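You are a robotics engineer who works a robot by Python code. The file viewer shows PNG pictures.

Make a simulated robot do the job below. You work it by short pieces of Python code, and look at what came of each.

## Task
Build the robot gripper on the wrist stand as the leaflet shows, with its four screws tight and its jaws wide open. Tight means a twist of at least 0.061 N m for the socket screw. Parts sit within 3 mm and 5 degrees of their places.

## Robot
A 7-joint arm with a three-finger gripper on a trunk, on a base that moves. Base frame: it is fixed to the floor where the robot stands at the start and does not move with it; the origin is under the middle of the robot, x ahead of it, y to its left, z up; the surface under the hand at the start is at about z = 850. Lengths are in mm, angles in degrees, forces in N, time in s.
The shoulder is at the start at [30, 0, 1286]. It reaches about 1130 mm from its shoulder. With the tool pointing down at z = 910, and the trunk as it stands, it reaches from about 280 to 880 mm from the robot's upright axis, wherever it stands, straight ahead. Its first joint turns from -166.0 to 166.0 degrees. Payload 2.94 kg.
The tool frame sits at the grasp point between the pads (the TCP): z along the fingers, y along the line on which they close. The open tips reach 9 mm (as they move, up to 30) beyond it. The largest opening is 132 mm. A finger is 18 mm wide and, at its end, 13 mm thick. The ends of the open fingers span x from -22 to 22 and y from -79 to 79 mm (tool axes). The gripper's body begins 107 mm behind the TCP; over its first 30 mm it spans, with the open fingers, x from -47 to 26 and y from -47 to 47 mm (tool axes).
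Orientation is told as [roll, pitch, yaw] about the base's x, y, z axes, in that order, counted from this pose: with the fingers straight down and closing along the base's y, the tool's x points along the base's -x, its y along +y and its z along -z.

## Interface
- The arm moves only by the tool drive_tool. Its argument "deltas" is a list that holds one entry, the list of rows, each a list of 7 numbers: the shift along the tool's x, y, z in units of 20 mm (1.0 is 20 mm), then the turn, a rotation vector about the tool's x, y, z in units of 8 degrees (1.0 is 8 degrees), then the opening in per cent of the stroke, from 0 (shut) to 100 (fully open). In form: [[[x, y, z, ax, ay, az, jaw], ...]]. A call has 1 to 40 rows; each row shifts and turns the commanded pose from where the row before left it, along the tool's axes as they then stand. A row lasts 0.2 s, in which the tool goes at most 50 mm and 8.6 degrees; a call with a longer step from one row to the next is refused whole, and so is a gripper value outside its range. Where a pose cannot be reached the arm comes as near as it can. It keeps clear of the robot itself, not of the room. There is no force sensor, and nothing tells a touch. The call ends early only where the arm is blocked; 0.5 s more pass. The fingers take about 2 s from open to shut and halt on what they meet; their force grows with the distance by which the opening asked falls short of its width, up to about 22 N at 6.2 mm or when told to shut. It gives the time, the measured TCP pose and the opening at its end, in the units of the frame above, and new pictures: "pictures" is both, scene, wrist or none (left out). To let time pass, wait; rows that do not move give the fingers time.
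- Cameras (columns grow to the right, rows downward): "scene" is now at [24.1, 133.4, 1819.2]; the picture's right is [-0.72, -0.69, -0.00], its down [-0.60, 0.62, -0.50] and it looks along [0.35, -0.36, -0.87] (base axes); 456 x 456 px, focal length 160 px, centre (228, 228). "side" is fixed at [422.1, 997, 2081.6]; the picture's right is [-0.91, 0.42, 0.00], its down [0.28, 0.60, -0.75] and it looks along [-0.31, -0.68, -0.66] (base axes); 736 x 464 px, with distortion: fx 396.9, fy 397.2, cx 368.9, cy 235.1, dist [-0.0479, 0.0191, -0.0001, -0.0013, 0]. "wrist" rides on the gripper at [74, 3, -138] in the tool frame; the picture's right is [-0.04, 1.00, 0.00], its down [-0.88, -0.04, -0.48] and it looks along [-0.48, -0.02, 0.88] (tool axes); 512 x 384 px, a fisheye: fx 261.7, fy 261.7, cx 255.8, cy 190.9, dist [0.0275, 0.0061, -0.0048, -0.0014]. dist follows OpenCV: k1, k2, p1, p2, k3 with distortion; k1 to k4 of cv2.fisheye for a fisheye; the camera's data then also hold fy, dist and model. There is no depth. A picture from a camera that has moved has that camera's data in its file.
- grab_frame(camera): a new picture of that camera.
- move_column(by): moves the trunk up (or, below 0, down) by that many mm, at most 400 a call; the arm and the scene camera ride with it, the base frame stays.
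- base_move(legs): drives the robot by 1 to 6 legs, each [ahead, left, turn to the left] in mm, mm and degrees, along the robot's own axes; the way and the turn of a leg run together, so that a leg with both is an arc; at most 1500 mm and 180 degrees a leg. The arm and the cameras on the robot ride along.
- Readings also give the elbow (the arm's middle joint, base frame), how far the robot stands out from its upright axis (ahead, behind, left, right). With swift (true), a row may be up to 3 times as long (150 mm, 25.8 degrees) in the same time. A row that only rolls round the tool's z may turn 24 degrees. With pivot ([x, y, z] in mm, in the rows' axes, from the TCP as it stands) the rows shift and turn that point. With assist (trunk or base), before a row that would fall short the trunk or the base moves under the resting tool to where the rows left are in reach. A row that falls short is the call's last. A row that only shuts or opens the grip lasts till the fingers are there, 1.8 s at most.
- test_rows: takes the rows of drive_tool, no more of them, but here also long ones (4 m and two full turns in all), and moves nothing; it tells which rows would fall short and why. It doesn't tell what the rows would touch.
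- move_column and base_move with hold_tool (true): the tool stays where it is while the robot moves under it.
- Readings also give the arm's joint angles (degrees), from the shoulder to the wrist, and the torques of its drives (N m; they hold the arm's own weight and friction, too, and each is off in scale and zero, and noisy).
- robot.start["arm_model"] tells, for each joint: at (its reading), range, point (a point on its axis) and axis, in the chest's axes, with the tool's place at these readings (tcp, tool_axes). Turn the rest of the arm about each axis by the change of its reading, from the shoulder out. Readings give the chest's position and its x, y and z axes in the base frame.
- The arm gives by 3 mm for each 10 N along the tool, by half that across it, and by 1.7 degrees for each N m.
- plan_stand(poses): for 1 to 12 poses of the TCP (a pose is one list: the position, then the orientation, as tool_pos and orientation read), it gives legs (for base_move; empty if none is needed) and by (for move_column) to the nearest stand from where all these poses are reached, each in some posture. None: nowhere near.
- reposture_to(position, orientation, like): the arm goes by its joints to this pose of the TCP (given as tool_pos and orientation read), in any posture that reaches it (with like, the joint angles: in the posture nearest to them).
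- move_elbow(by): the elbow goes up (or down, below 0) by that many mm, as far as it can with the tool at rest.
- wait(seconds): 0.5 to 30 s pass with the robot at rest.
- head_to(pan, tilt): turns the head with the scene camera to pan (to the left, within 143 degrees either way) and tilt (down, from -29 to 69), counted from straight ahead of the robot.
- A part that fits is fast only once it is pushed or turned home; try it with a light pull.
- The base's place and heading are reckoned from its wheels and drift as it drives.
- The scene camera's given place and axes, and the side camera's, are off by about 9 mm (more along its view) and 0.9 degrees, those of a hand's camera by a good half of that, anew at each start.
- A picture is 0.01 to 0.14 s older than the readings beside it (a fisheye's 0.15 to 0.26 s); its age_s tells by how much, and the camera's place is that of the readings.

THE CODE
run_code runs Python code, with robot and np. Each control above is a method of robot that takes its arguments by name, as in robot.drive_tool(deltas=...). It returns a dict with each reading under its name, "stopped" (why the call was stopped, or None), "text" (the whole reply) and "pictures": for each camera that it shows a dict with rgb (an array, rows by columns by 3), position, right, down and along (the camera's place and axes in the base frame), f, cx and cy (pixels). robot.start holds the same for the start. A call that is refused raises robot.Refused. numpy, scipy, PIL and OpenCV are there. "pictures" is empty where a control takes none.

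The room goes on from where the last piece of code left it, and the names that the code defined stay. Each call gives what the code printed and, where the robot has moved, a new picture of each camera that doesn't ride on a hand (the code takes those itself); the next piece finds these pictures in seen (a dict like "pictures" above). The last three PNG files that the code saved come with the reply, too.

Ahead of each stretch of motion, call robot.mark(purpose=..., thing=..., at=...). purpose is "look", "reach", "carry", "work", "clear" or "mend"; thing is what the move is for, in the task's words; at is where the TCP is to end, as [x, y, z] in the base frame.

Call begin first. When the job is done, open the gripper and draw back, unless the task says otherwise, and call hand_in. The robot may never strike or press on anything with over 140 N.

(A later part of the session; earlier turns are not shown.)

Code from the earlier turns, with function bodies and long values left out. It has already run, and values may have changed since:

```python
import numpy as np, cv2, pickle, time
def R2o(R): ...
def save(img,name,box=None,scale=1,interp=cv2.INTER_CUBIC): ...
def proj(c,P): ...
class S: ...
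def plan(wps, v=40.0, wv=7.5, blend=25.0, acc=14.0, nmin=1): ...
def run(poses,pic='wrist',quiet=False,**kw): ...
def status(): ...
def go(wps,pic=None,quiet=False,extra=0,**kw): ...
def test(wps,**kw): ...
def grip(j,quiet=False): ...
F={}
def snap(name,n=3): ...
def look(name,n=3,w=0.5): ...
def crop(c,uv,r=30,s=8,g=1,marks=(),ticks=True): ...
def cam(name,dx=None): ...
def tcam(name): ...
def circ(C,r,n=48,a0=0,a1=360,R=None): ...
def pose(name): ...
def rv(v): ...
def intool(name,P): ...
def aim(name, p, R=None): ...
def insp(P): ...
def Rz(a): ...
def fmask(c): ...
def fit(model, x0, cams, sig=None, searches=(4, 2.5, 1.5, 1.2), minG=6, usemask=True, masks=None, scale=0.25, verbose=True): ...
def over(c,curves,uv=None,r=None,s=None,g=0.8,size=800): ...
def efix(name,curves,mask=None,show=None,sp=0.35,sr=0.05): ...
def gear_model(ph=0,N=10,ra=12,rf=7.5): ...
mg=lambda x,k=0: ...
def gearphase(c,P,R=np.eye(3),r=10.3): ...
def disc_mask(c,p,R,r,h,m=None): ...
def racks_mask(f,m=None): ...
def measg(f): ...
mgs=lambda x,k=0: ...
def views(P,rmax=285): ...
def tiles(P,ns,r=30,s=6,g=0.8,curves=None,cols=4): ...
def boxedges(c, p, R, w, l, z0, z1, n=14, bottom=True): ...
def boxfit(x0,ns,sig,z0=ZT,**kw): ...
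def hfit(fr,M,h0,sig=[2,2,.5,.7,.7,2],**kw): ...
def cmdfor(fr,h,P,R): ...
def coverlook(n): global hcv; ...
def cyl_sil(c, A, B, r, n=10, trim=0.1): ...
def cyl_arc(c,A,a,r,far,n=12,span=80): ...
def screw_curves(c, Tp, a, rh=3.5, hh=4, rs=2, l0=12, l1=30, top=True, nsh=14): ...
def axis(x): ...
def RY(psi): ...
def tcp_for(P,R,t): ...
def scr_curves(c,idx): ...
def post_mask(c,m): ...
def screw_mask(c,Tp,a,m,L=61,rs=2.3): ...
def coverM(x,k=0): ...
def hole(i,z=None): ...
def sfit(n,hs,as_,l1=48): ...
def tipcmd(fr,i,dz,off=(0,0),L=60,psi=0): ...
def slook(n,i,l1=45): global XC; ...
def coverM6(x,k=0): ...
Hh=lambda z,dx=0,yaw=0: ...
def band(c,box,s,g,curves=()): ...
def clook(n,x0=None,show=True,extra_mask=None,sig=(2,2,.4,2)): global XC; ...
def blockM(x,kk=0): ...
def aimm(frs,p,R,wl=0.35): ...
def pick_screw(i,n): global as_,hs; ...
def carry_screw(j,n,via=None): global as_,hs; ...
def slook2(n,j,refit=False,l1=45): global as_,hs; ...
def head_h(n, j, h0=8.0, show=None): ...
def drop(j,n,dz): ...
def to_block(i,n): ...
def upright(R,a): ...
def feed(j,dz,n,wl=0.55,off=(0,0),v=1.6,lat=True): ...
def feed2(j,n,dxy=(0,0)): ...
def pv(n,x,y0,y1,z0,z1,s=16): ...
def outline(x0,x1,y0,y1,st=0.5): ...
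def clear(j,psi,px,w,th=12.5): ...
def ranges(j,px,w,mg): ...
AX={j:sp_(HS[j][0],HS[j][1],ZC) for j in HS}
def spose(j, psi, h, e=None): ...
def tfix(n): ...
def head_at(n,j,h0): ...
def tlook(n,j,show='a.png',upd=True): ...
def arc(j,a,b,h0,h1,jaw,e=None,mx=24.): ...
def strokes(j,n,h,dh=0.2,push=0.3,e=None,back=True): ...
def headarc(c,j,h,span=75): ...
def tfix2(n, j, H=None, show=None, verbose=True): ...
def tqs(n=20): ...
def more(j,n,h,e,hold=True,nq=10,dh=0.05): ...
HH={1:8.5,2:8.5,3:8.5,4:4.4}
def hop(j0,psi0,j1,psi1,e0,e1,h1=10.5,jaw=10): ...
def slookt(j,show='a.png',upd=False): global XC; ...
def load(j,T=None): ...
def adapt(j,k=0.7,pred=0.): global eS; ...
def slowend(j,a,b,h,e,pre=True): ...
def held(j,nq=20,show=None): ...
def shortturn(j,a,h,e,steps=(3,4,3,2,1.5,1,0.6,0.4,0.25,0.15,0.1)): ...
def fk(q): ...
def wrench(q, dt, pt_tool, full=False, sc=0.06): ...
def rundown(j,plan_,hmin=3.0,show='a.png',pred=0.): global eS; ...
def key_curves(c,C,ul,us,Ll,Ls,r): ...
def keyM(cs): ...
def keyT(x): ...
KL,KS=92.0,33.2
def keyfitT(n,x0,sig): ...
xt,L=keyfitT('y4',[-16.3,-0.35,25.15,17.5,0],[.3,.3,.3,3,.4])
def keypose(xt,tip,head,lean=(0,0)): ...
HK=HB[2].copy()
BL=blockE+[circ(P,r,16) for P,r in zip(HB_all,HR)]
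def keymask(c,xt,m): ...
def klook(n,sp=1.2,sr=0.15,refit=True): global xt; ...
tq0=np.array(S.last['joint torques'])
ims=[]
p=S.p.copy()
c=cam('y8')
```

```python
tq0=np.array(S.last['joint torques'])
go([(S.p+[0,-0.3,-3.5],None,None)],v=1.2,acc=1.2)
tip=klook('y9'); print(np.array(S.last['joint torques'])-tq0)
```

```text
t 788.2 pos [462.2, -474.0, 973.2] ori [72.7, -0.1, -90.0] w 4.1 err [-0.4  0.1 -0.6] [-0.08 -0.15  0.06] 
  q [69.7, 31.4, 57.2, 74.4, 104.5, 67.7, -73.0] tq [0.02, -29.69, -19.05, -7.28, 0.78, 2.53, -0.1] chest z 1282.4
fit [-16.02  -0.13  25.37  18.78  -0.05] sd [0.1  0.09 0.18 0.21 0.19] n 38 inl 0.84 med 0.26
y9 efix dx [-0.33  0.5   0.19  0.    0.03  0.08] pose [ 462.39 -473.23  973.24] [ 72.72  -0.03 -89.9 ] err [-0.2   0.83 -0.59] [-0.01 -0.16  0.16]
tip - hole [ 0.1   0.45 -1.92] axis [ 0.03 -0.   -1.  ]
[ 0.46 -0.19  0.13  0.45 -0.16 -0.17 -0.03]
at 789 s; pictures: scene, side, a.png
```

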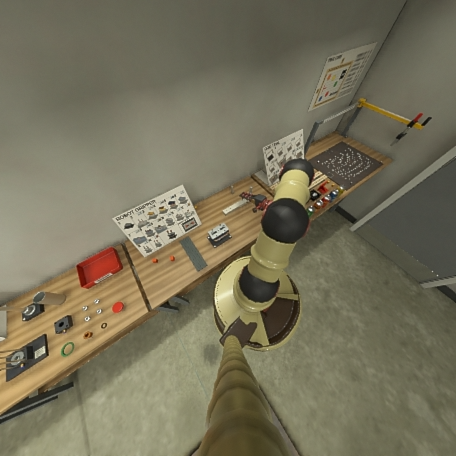

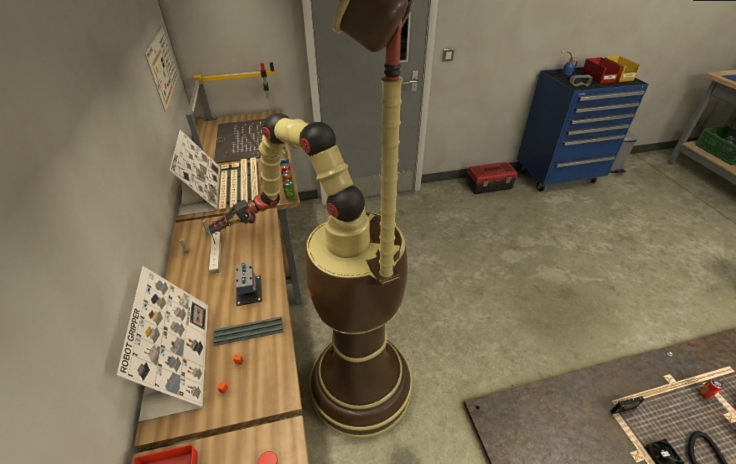

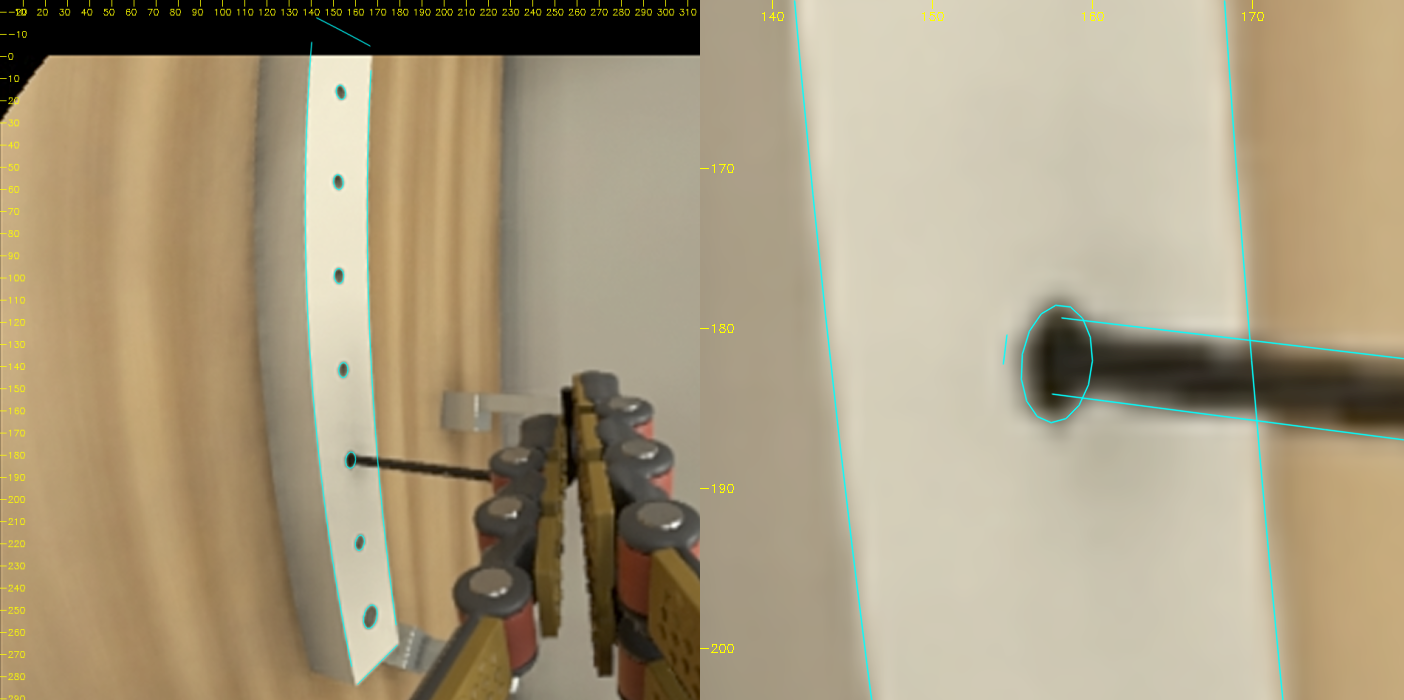

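```python
C,ul,us=keyT(xt); TIPT=C+KL*ul
def load(tq0,pt): return wrench(S.last['joint angles'],np.array(S.last['joint torques'])-tq0,pt)[0]
dep=2.9
for d in (9,2.5,2,2,2):
    go([(S.p+np.array([0.02,0,-1])*d,None,None)],v=3,acc=2,quiet=True); dep+=d
    f=load(tq0,TIPT); print(dep,f,S.mp-S.p)
    if f[2]>2.5: break
tip=klook('y10')
```

```text
11.9 [1.22 0.6  5.07] [-0.47 -0.54  1.67]
fit [-16.02  -0.13  25.38  18.38  -0.08] sd [0.1  0.09 0.18 0.24 0.2 ] n 32 inl 0.91 med 0.22
y10 efix dx [-0.4   0.72 -0.69 -0.02  0.06  0.09] pose [ 462.35 -473.5   966.21] [ 72.99   0.01 -89.84] err [-0.42  0.56  1.38] [ 0.03 -0.43  0.22]
tip - hole [-0.08  0.27 -8.85] axis [ 0.02 -0.   -1.  ]
at 790 s; pictures: scene, side, a.png
```

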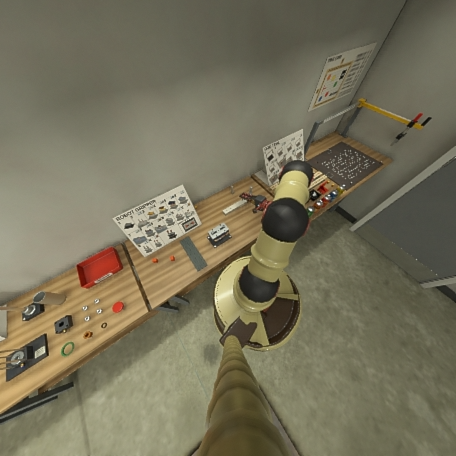

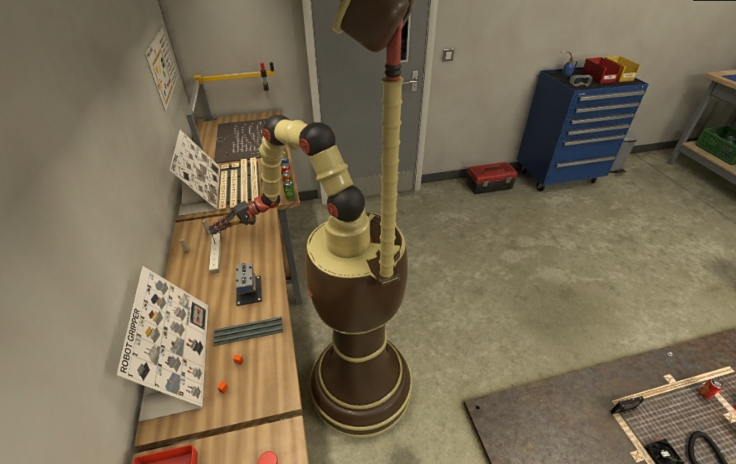

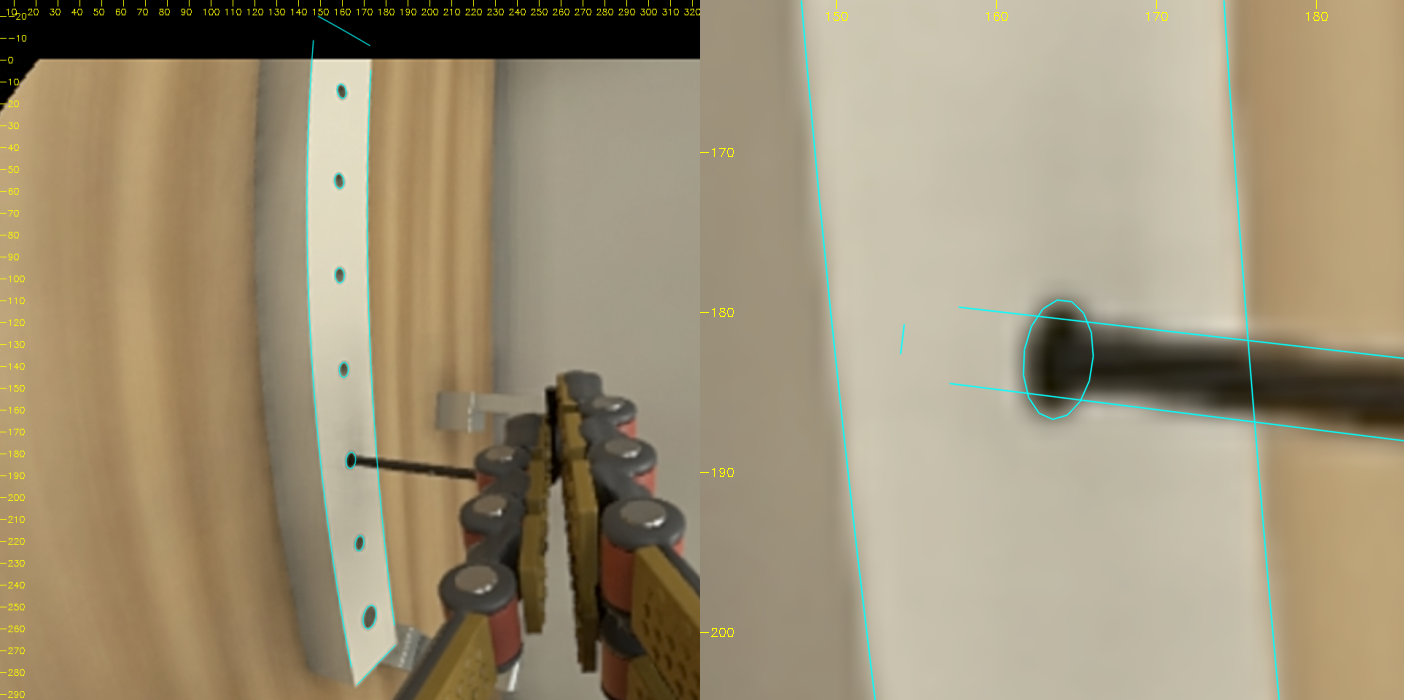

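```python
piv=HK+[0,0,-5]; Q=rv([-7,0,0]); p0=S.p+[0,0,1.9]
p1=piv+Q@(p0-piv); R1=Q@S.R
go([(p0,None,None),(p1,R1,None)],v=5,acc=3,blend=1,wv=2.5)
print(load(tq0,TIPT))
robot.mark(purpose='clear',thing='hex key',at=list(p1-R1[:,2]*40))
grip(22)
go([(S.p-S.R[:,2]*35+[0,0,-6],None,None)],v=15,acc=6)
c=look('y11'); save(c['rgb'],'a.png',scale=2)
```

```text
t 791.3 pos [463.1, -460.5, 964.2] ori [72.5, -7.0, -90.2] w 4.0 err [0.3 2.  0.1] [ 0.02  0.06 -0.15] 
  q [68.7, 29.9, 60.4, 74.8, 108.6, 67.3, -82.6] tq [0.21, -28.16, -17.93, -7.05, 0.3, 2.04, 0.11] chest z 1281.9
[ 0.44 -0.74  1.88]
t 792.3 pos [463.9, -461.5, 963.4] ori [72.4, -6.8, -90.1] w 29.0 err [ 1.1  1.  -0.7] [ 0.22  0.16 -0.06] 
  q [68.7, 29.9, 60.4, 74.8, 108.5, 67.3, -82.5] tq [0.19, -29.78, -18.63, -6.57, 0.5, 2.42, -0.05] chest z 1284.1
t 793.4 pos [428.4, -461.2, 968.3] ori [72.5, -7.0, -90.0] w 28.9 err [-1.  -0.1 -0.2] [0.02 0.06 0.05] 
  q [72.5, 28.2, 61.1, 76.8, 105.2, 68.4, -83.4] tq [-0.3, -27.77, -17.71, -7.23, 0.47, 2.4, 0.03] chest z 1283.1
at 794 s; pictures: scene, side, a.png
```

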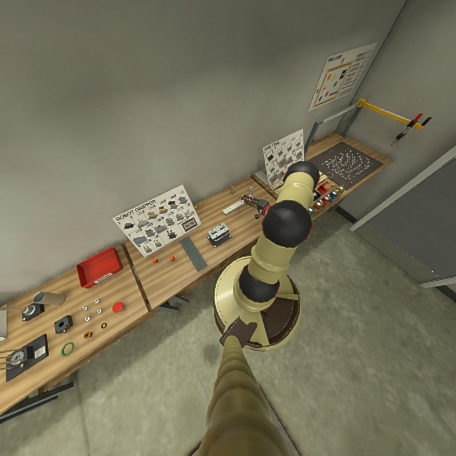

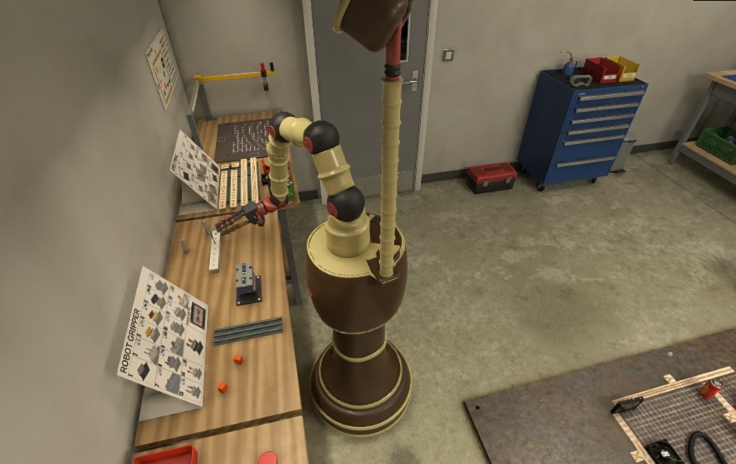

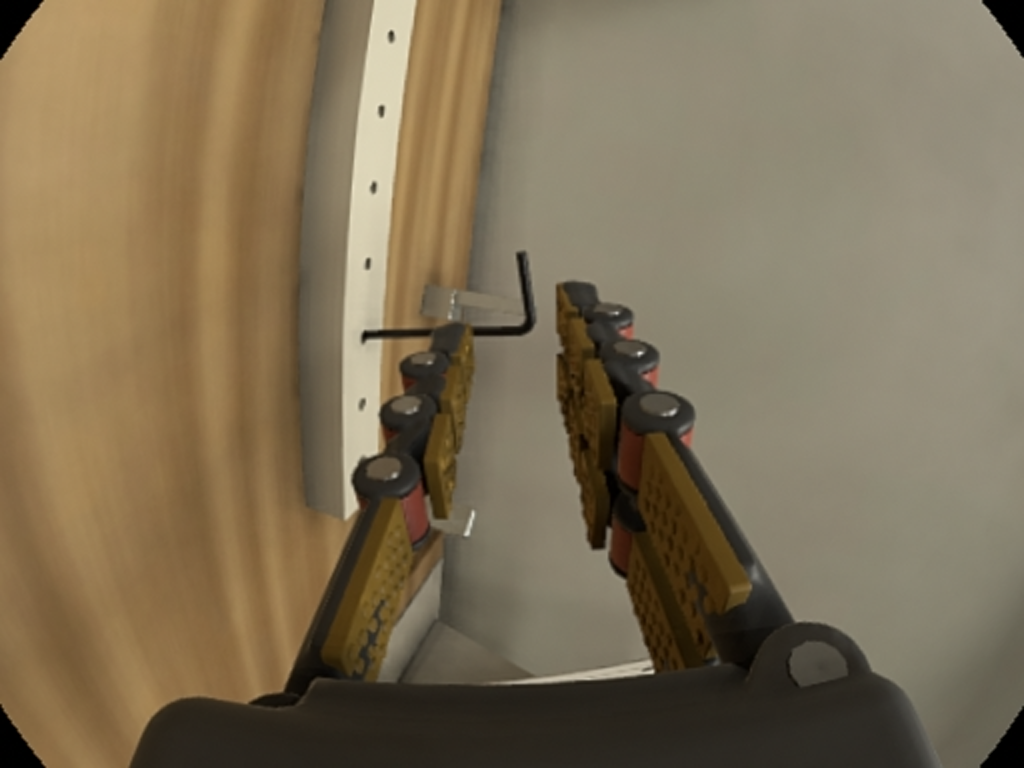

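```python
def keyS(x):
    # lean about x,y; spin; mid-hole offset x,y; length above mid-hole
    Q=rv([x[0],x[1],0])@Rz(x[2]); up=Q[:,2]; us=Q[:,1]; C=HK+[x[3],x[4],-5]+up*x[5]; return C,-up,us
def keySM(cs): 
    def M(x,k):
        C,ul,us=keyS(x); L=key_curves(cs[k],C,ul,us,80,KS,2.05); return L[:4]+L[5:]
    return M
efix('y11',BL,fmask(cam('y11')),sp=1.2,sr=.15)
c=cam('y11')
from scipy.optimize import least_squares
def f_(x):
    C,ul,us=keyS([*x,0,0,87.5]); return np.r_[proj(c,C)-[266,165.5],proj(c,C+us*KS)-[260.5,126]]
o=least_squares(f_,[-12,0,0]); print(o.x,o.fun)
xk_=fit(keySM([c]),[*o.x,0,0,87.5],[c],sig=[5,5,8,.4,.4,.6])
save(over(c,keySM([c])(xk_,0),size=1000),'a.png'); print(keyS(xk_))
```

```text
y11 efix dx [-0.11 -0.16 -0.68 -0.06  0.04  0.05] pose [ 428.57 -460.23  967.45] [ 72.36  -6.86 -90.01] err [-0.82  0.9  -1.07] [0.16 0.2  0.03]
[-11.79   1.42  -1.61] [-0.62 -0.41  0.28  0.31]
fit [-12.32   0.69  -0.01   0.01  -0.13  88.09] sd [0.18 0.48 0.92 0.37 0.18 0.29] n 56 inl 1.00 med 0.11
(array([ 489.98, -471.06,  956.59]), array([-0.01, -0.21, -0.98]), array([-0.  ,  0.98, -0.21]))
at 794 s; pictures: a.png
```

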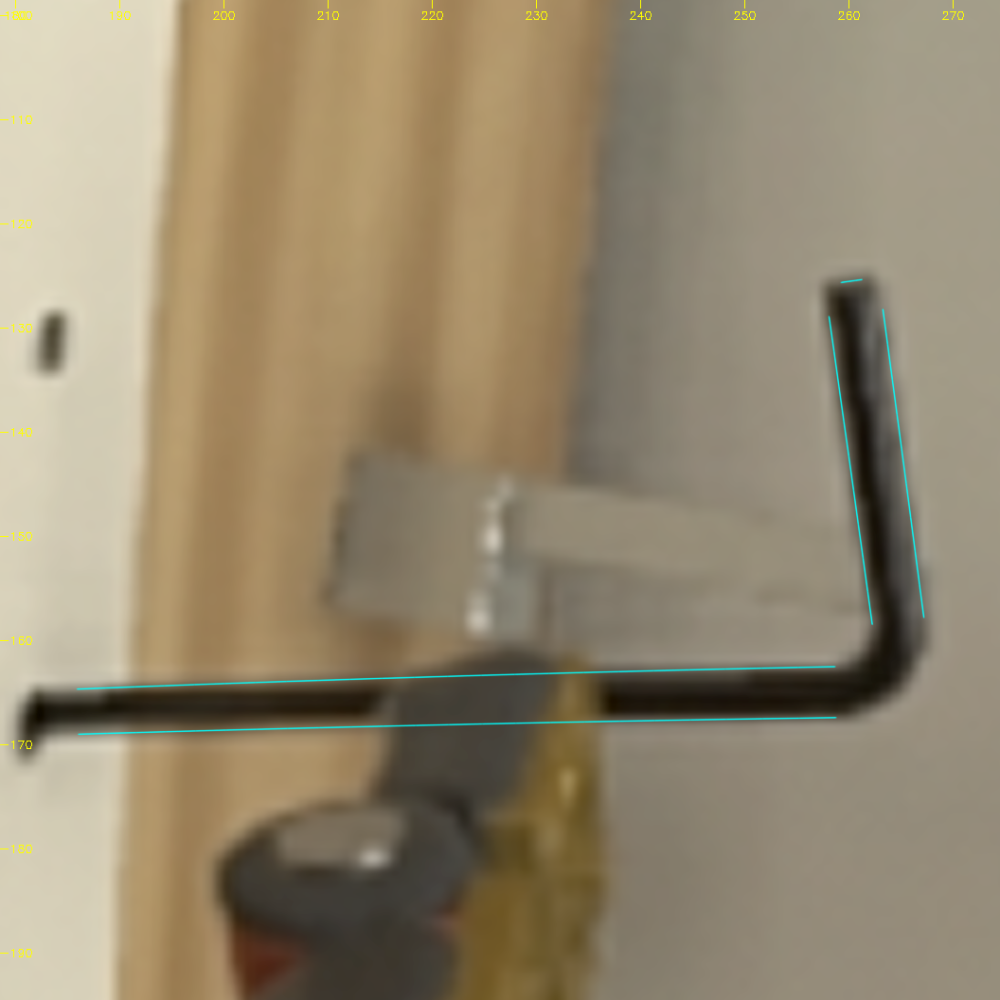

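```python
KL=93.0
def gripS(x,t=(7.5,0,7)):
    C,ul,us=keyS(x); R=np.stack([-us,np.cross(ul,-us),ul],1); return C-R@np.array(t,float),R
pg,Rg=gripS(xk_); print(pg,R2o(Rg))
ph=pg-Rg[:,2]*42
def swing(Ra,Rb,t,sgn):
    # tilt the shortest way and roll about z in a chosen sense
    ax=np.cross(Ra[:,2],Rb[:,2]); an=np.degrees(np.arctan2(np.linalg.norm(ax),Ra[:,2]@Rb[:,2])); ax/=np.linalg.norm(ax)
    D=(rv(ax*an)@Ra).T@Rb; ro=np.degrees(np.arctan2(D[1,0],D[0,0]))
    if ro*sgn<0: ro+=360*sgn
    return rv(ax*an*t[0])@Ra@Rz(ro*t[1]),ro
print(swing(S.R,Rg,(1,1),-1)[1])
wps=[(S.p+[-2,3,35],swing(S.R,Rg,(.12,.03),-1)[0],None),((440,-455,1030),swing(S.R,Rg,(.45,.3),-1)[0],None),((475,-457,1030),swing(S.R,Rg,(.8,.65),-1)[0],None),(ph-Rg[:,2]*15,swing(S.R,Rg,(1,.95),-1)[0],None),(ph,Rg,None)]
ps=plan(wps); print(len(ps)); test(wps)
for p,R,j in ps[::3]: print(p,R2o(R),p+R[:,2]*28)
```

```text
[ 490.06 -462.24  961.83] [ 0.7  12.32 90.06]
-183.99870761938362
29
every row is in reach
[ 428.88 -460.39  977.23] [ 70.33  -8.35 -89.72] [ 455.26 -461.63  967.91]
[ 430.18 -457.44 1009.38] [ 56.25 -20.49 -80.62] [ 454.03 -459.02  994.81]
[ 435.27 -456.18 1020.07] [ 38.76 -32.3  -62.28] [ 456.21 -458.35 1001.61]
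[ 440.95 -455.09 1029.75] [ 16.19 -37.38 -38.3 ] [ 458.6  -459.08 1008.38]
[ 452.08 -455.69 1030.  ] [  0.01 -31.6  -12.28] [ 466.42 -458.81 1006.15]
[ 463.36 -456.33 1030.  ] [-10.98 -20.92   9.42] [ 473.91 -459.99 1004.32]
[ 474.44 -456.85 1029.82] [-16.78  -7.54  27.67] [ 481.31 -462.38 1003.24]
[ 480.93 -454.39 1025.3 ] [-13.22   1.8   47.26] [ 485.05 -459.37  998.05]
[ 487.06 -451.7  1020.44] [-6.53  9.17 67.75] [ 488.32 -457.01  992.97]
[ 490.61 -452.38 1006.98] [ 0.14 12.34 87.41] [ 490.28 -458.35  979.62]
at 794 s; pictures: scene, side
```

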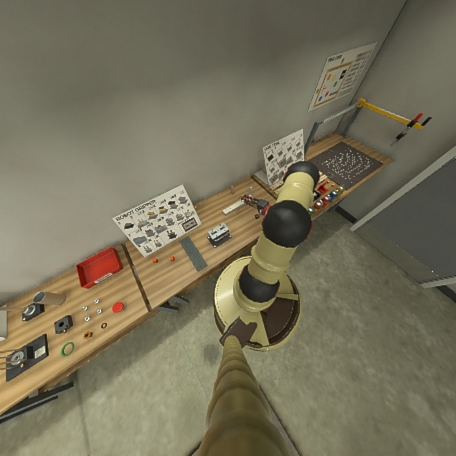

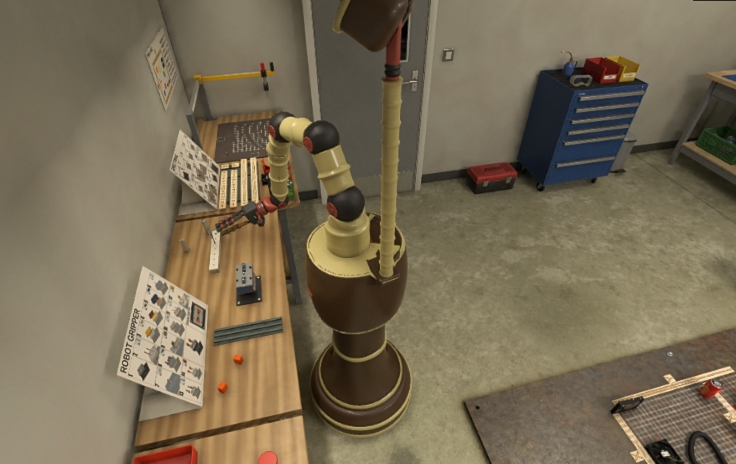

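```python
robot.mark(purpose='reach',thing='hex key',at=list(pg))
go(wps)
c=look('y12'); efix('y12',BL,fmask(cam('y12')),sp=1.2,sr=.15)
cs=[cam('y11'),cam('y12')]
xk_=fit(keySM(cs),xk_,cs,sig=[5,5,8,.4,.4,.6])
save(np.hstack([over(cs[1],keySM(cs)(xk_,1),size=700),over(cs[1],BL,size=700)]),'a.png'); print(keyS(xk_)); save(c['rgb'],'b.png',scale=2)
```

```text
t 800.3 pos [490.4, -452.2, 1002.4] ori [0.7, 12.3, 89.9] w 28.9 err [-0.2  1.1 -0.5] [ 0.02 -0.   -0.16] 
  q [40.6, 30.5, 25.9, 86.8, -19.4, 30.5, -114.2] tq [0.35, -32.05, -21.9, -11.15, -0.39, -0.19, 0.06] chest z 1290.6
y12 efix dx [-0.03 -0.16  0.13 -0.02  0.01  0.07] pose [ 490.27 -452.78 1002.13] [ 0.7  12.29 89.95] err [-0.29  0.5  -0.72] [ 0.03 -0.   -0.11]
fit [-12.57   0.03   0.68   0.41  -0.25  88.46] sd [0.09 0.1  0.29 0.09 0.11 0.08] n 128 inl 0.97 med 0.16
(array([ 489.37, -470.73,  956.88]), array([-0.  , -0.22, -0.98]), array([-0.01,  0.98, -0.22]))
at 801 s; pictures: scene, side, a.png, b.png
```

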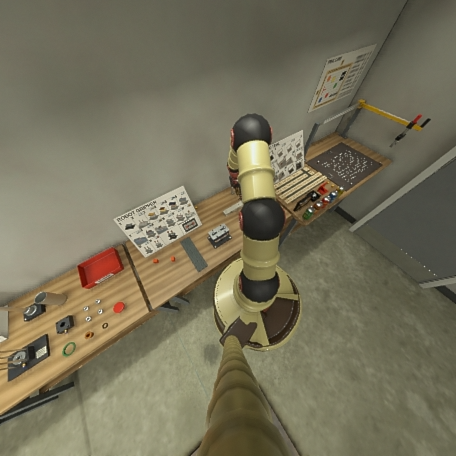

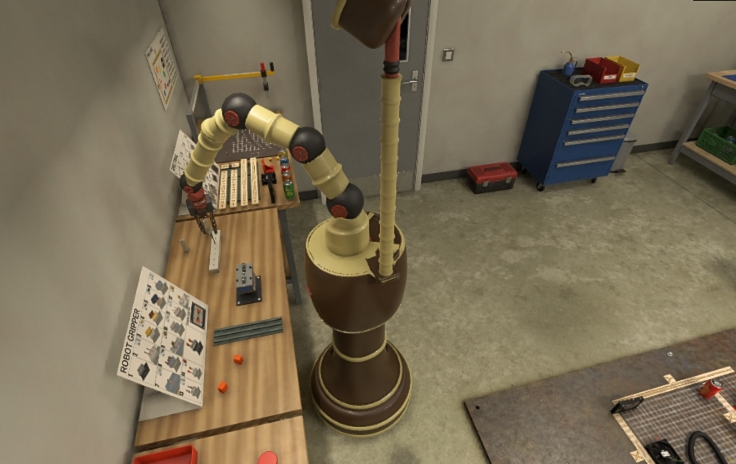

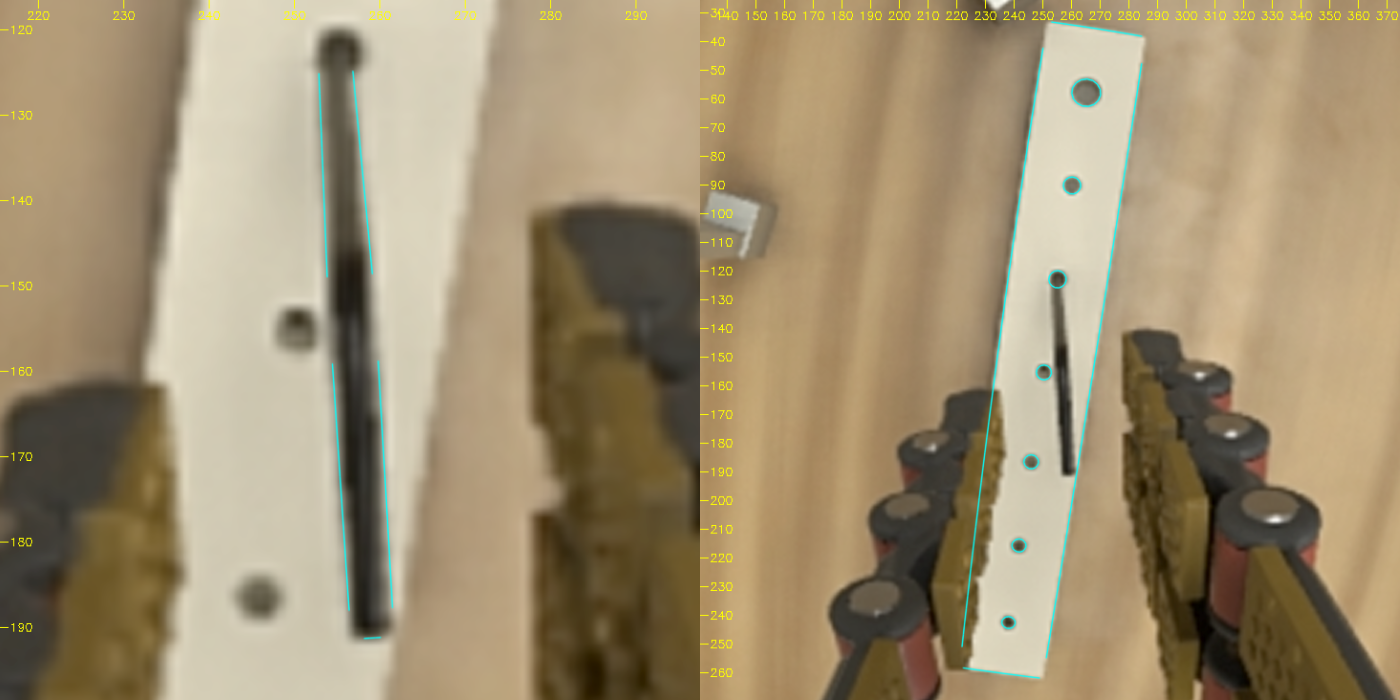

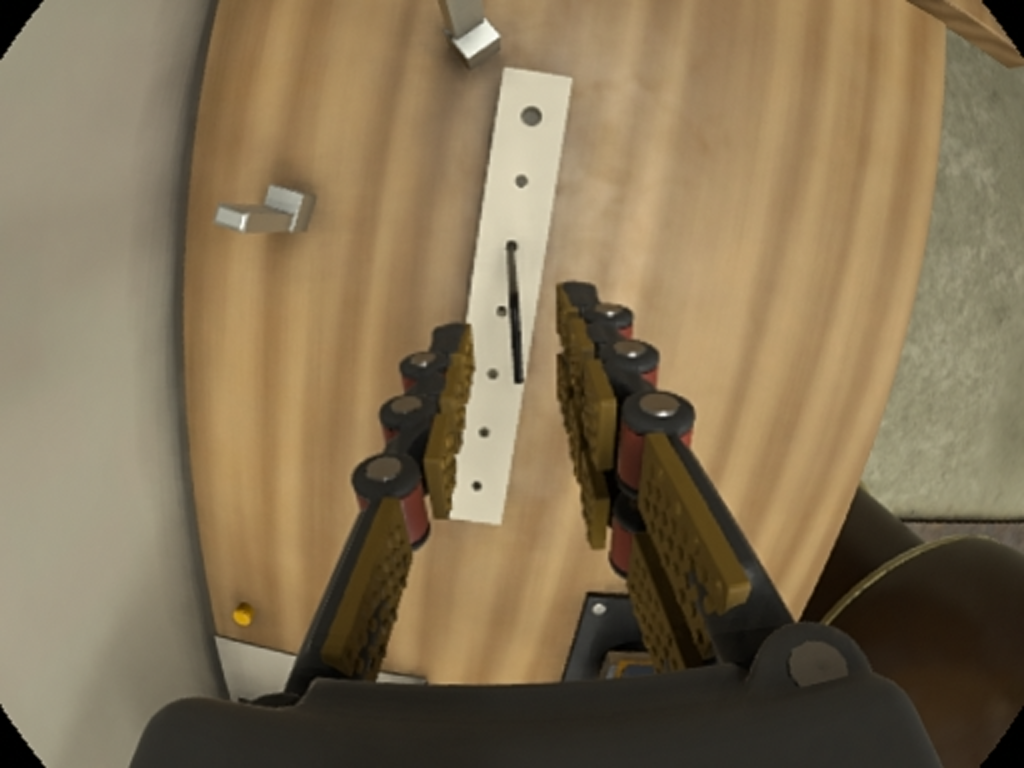

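```python
pg,Rg=gripS(xk_,(7.0,0,7)); pc,Rc=aim('y12',pg,Rg)
go([(pc-Rg[:,2]*22,Rc,12),(pc,Rc,12)],v=12,acc=6)
c=look('y13'); efix('y13',BL,fmask(cam('y13')),sp=1.2,sr=.15)
cs=[cam('y11'),cam('y12'),cam('y13')]
xk_=fit(keySM(cs),xk_,cs,sig=[5,5,8,.4,.4,.6]); C,ul,us=keyS(xk_); P,R_=pose('y13'); print(intool('y13',C),R_.T@ul,R_.T@us)
save(over(cs[2],keySM(cs)(xk_,2),size=900),'a.png')
```

```text
t 802.2 pos [490.8, -463.0, 962.2] ori [0.5, 12.6, 90.9] w 16.2 err [ 1.2 -0.1 -0.7] [-0.    0.31  0.02] 
  q [41.3, 34.1, 27.2, 84.7, -21.4, 27.0, -113.6] tq [-0.29, -34.04, -20.53, -9.84, -0.41, -0.35, -0.06] chest z 1290.6
y13 efix dx [-0.53  0.42  0.22 -0.04  0.02  0.06] pose [ 490.36 -462.04  962.74] [ 0.48 12.69 90.91] err [ 0.78  0.83 -0.17] [-0.09  0.28  0.04]
fit [-12.57   0.04   0.1    0.4   -0.25  88.41] sd [0.09 0.07 0.19 0.07 0.11 0.07] n 200 inl 0.94 med 0.20
[7.18 1.06 7.69] [-0. -0.  1.] [-1.   -0.01 -0.  ]
at 803 s; pictures: scene, side, a.png
```

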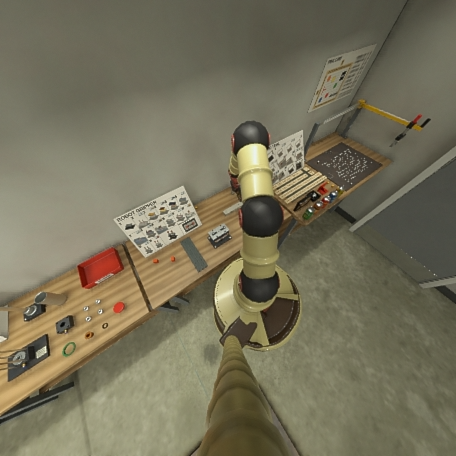

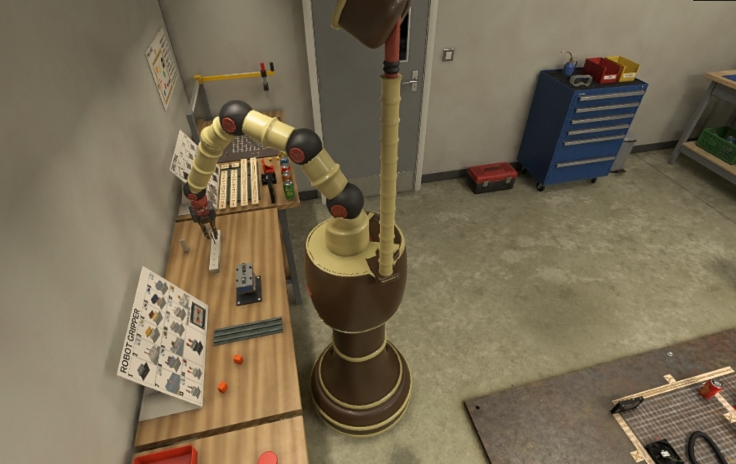

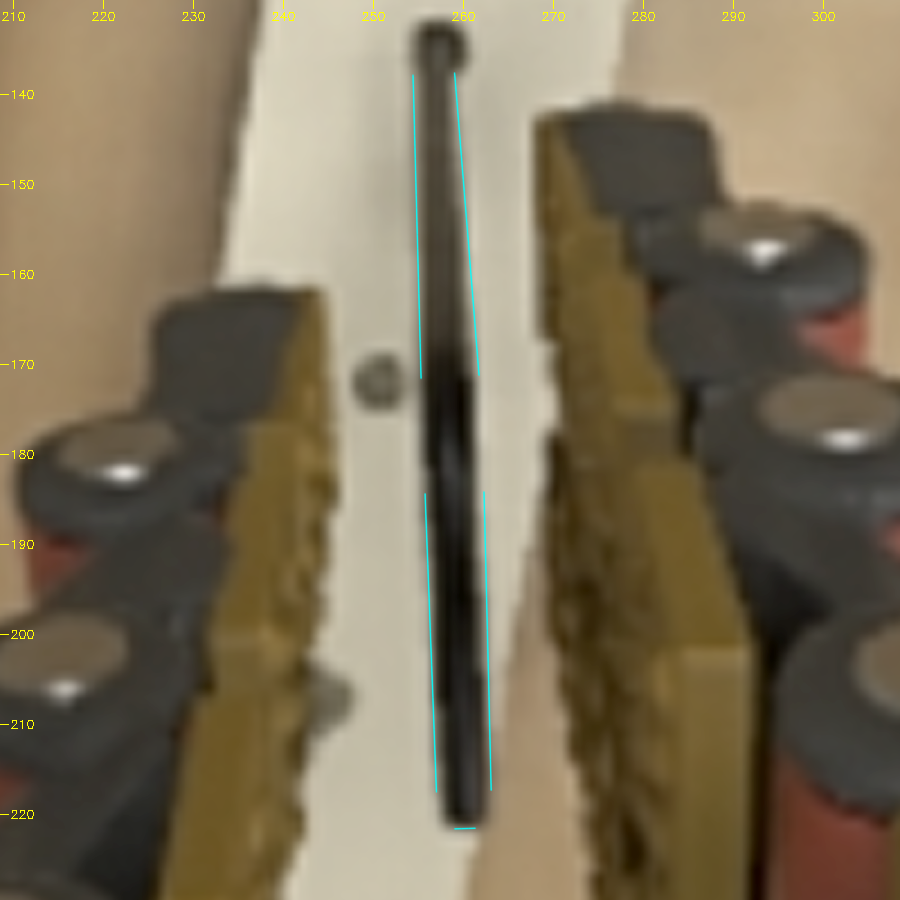

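```python
tq0=np.array(S.last['joint torques'])
run([(S.p+S.R[:,1]*0.9,S.R,7)],pic=None,quiet=True); grip(0)
print(load(tq0,[7,0,100]))
robot.mark(purpose='carry',thing='hex key',at=list(AX[2]+[0,0,110]))
go([(S.p-S.R[:,2]*30,None,None)],v=8,acc=3)
c=look('y14'); efix('y14',BL,fmask(cam('y14')),sp=1.2,sr=.15)
def keyV(x):
    # corner in the tool; lean about tool x, y
    Q=rv([x[3],x[4],0]); return np.array(x[:3]),Q[:,2],-Q[:,0]
def keyVM(n):
    tc=tcam(n)
    def M(x,k=0):
        C,ul,us=keyV(x); L=key_curves(tc,C,ul,us,KL,KS,2.05); return L
    return M
xv=[7.2,0,7.7,0,0]
save(over(tcam('y14'),keyVM('y14')(xv),size=1000),'a.png')
save(crop(tcam('y14'),[257,150],25,20,0.7),'b.png')
```

```text
t 804.5 pos [488.9, -463.3, 963.5] ori [0.1, 12.2, 90.9] w 4.0 err [ 0.2 -0.4  0.6] [ 0.4  -0.08  0.11] 
  q [41.6, 34.3, 27.0, 84.8, -20.2, 26.9, -114.9] tq [-0.53, -33.79, -21.61, -10.47, -0.33, -0.29, 0.07] chest z 1290.6
[-0.08 -0.27  0.04]
t 806.0 pos [487.8, -456.4, 991.7] ori [0.1, 12.2, 90.9] w 4.0 err [-0.9 -0.1 -0.5] [ 0.4  -0.08  0.11] 
  q [41.2, 31.2, 26.2, 86.7, -19.0, 28.7, -115.9] tq [-0.69, -31.96, -21.7, -11.26, -0.22, -0.19, -0.1] chest z 1290.6
y14 efix dx [ 0.62 -0.04  0.56 -0.03 -0.01  0.04] pose [ 488.39 -456.21  992.19] [ 0.14 12.24 90.84] err [-0.3   0.12  0.  ] [ 0.36 -0.04  0.04]
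at 807 s; pictures: scene, side, a.png, b.png
```

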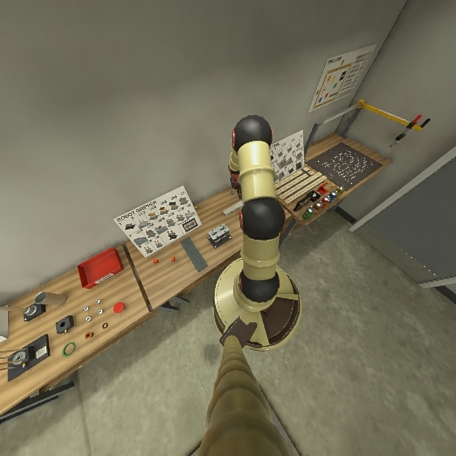

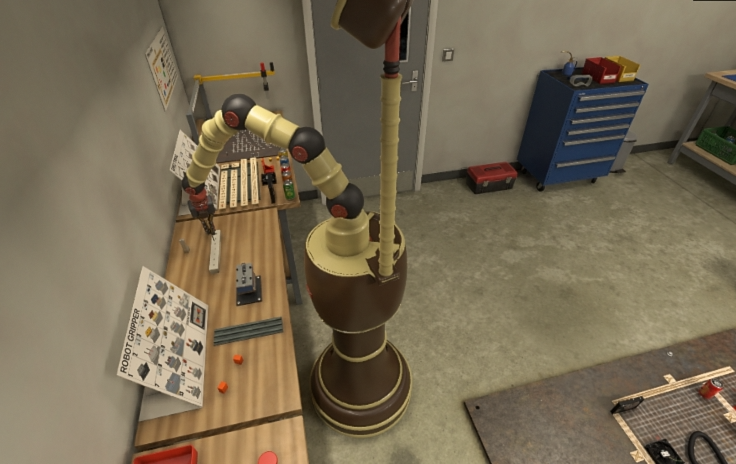

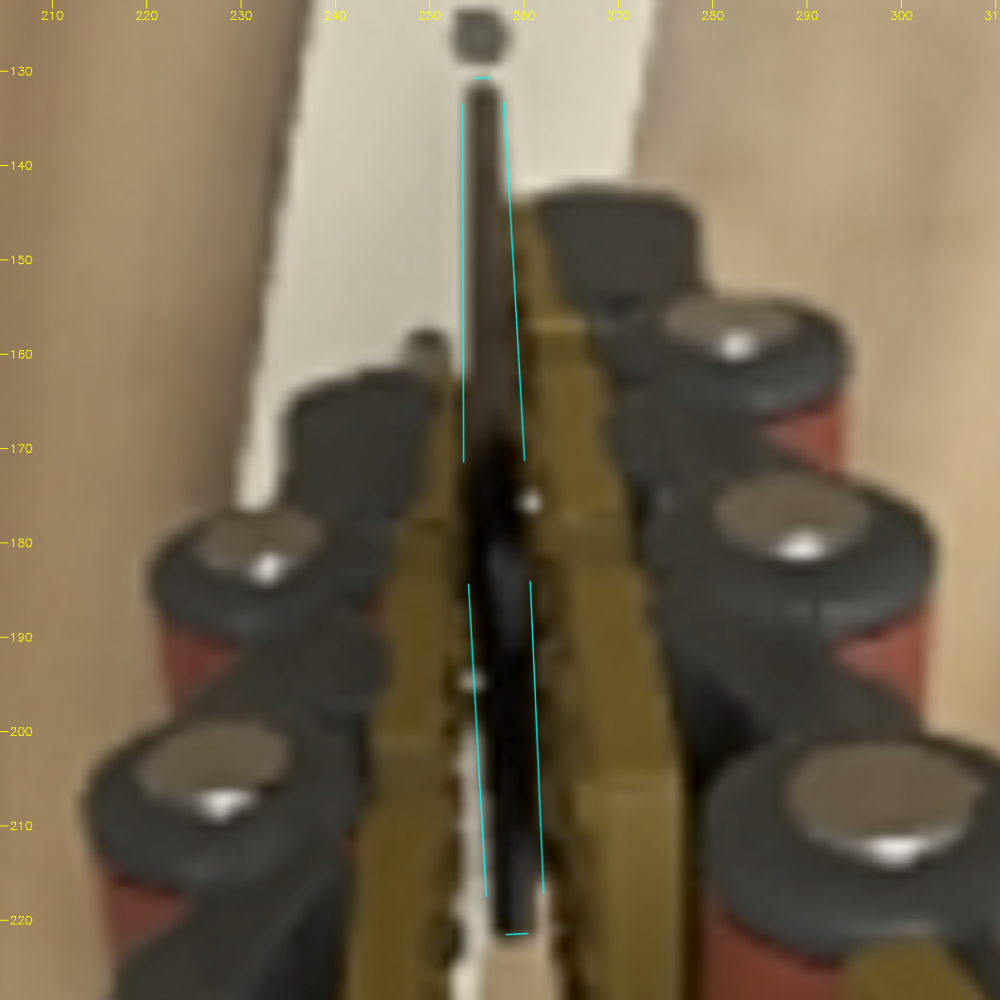

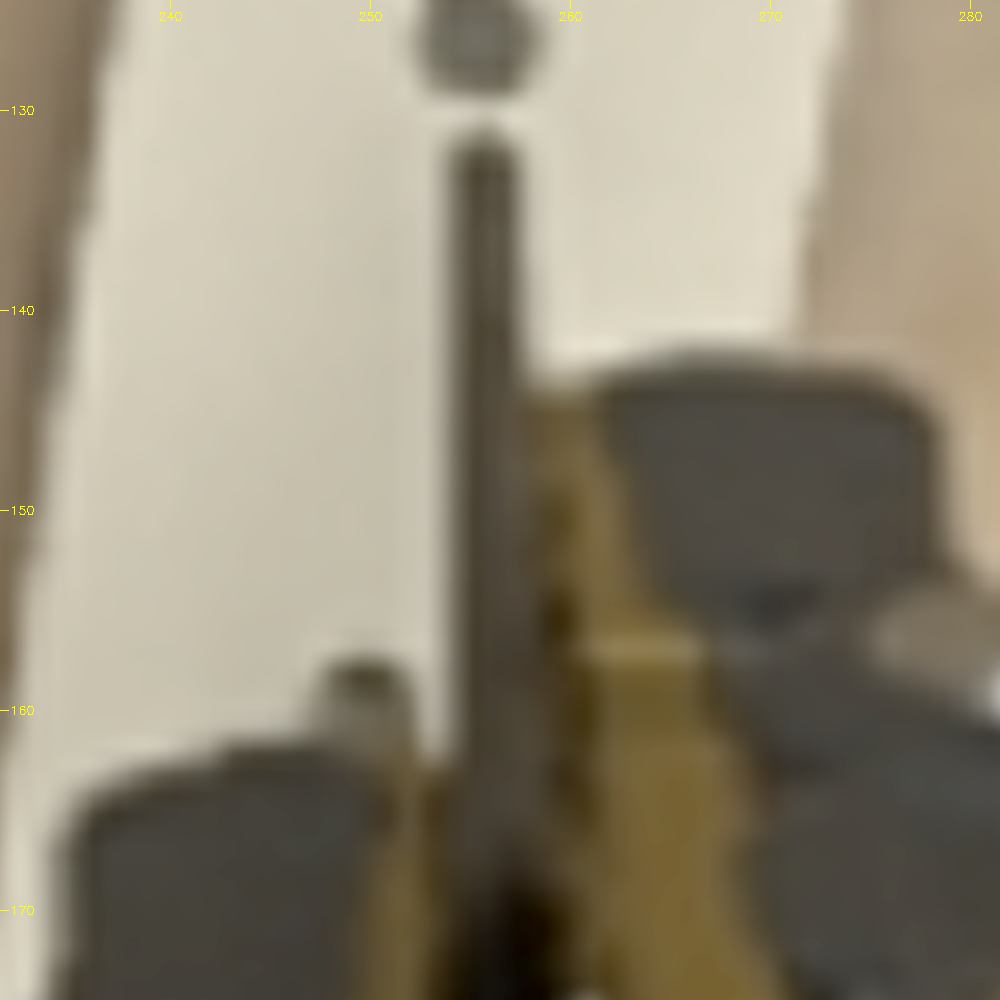

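```python
KT=np.array([7.3,0.0,100.9]); print(HH,{j:insp(AX[j]) for j in AX})
def headtop(j): return AX[j]+[0,0,HH[j]]
psi=90.
R=rv(-np.array([0.17,-0.15,-0.12]))@RY(psi)
p=tcp_for(headtop(2)+[0,0,12],RY(psi),KT)-[0,0.8,-0.3]
robot.mark(purpose='carry',thing='hex key',at=list(p-[0,0,14]))
go([(S.p+[-10,30,60],None,None),(p+[10,-60,28],R,None),(p+[0,0,14],R,None),(p,R,None)])
c=look('z0',5); save(c['rgb'],'a.png',scale=2)
c=cam('z0'); save(crop(c,proj(c,headtop(2)),25,20,0.7,[proj(c,circ(headtop(2),3.6))]),'b.png')
```

```text
{1: 4.4, 2: 4.7, 3: 4.5, 4: 4.4} {1: array([25.2, 30. , 46.4]), 2: array([ 25.2, -30. ,  46.4]), 3: array([-25.2,  30. ,  46.4]), 4: array([-25.2, -30. ,  46.4])}
t 809.0 pos [433.1, -197.1, 1065.2] ori [0.0, 0.2, 78.9] w 4.0 err [ 1.9 -1.1 -0.7] [-0.03 -0.11  0.21] 
  q [26.1, 6.9, 29.8, 112.3, -0.2, 30.7, -104.7] tq [0.4, -22.42, -17.47, -8.86, 0.02, -0.08, -0.06] chest z 1291.0
at 809 s; pictures: scene, side, a.png, b.png
```

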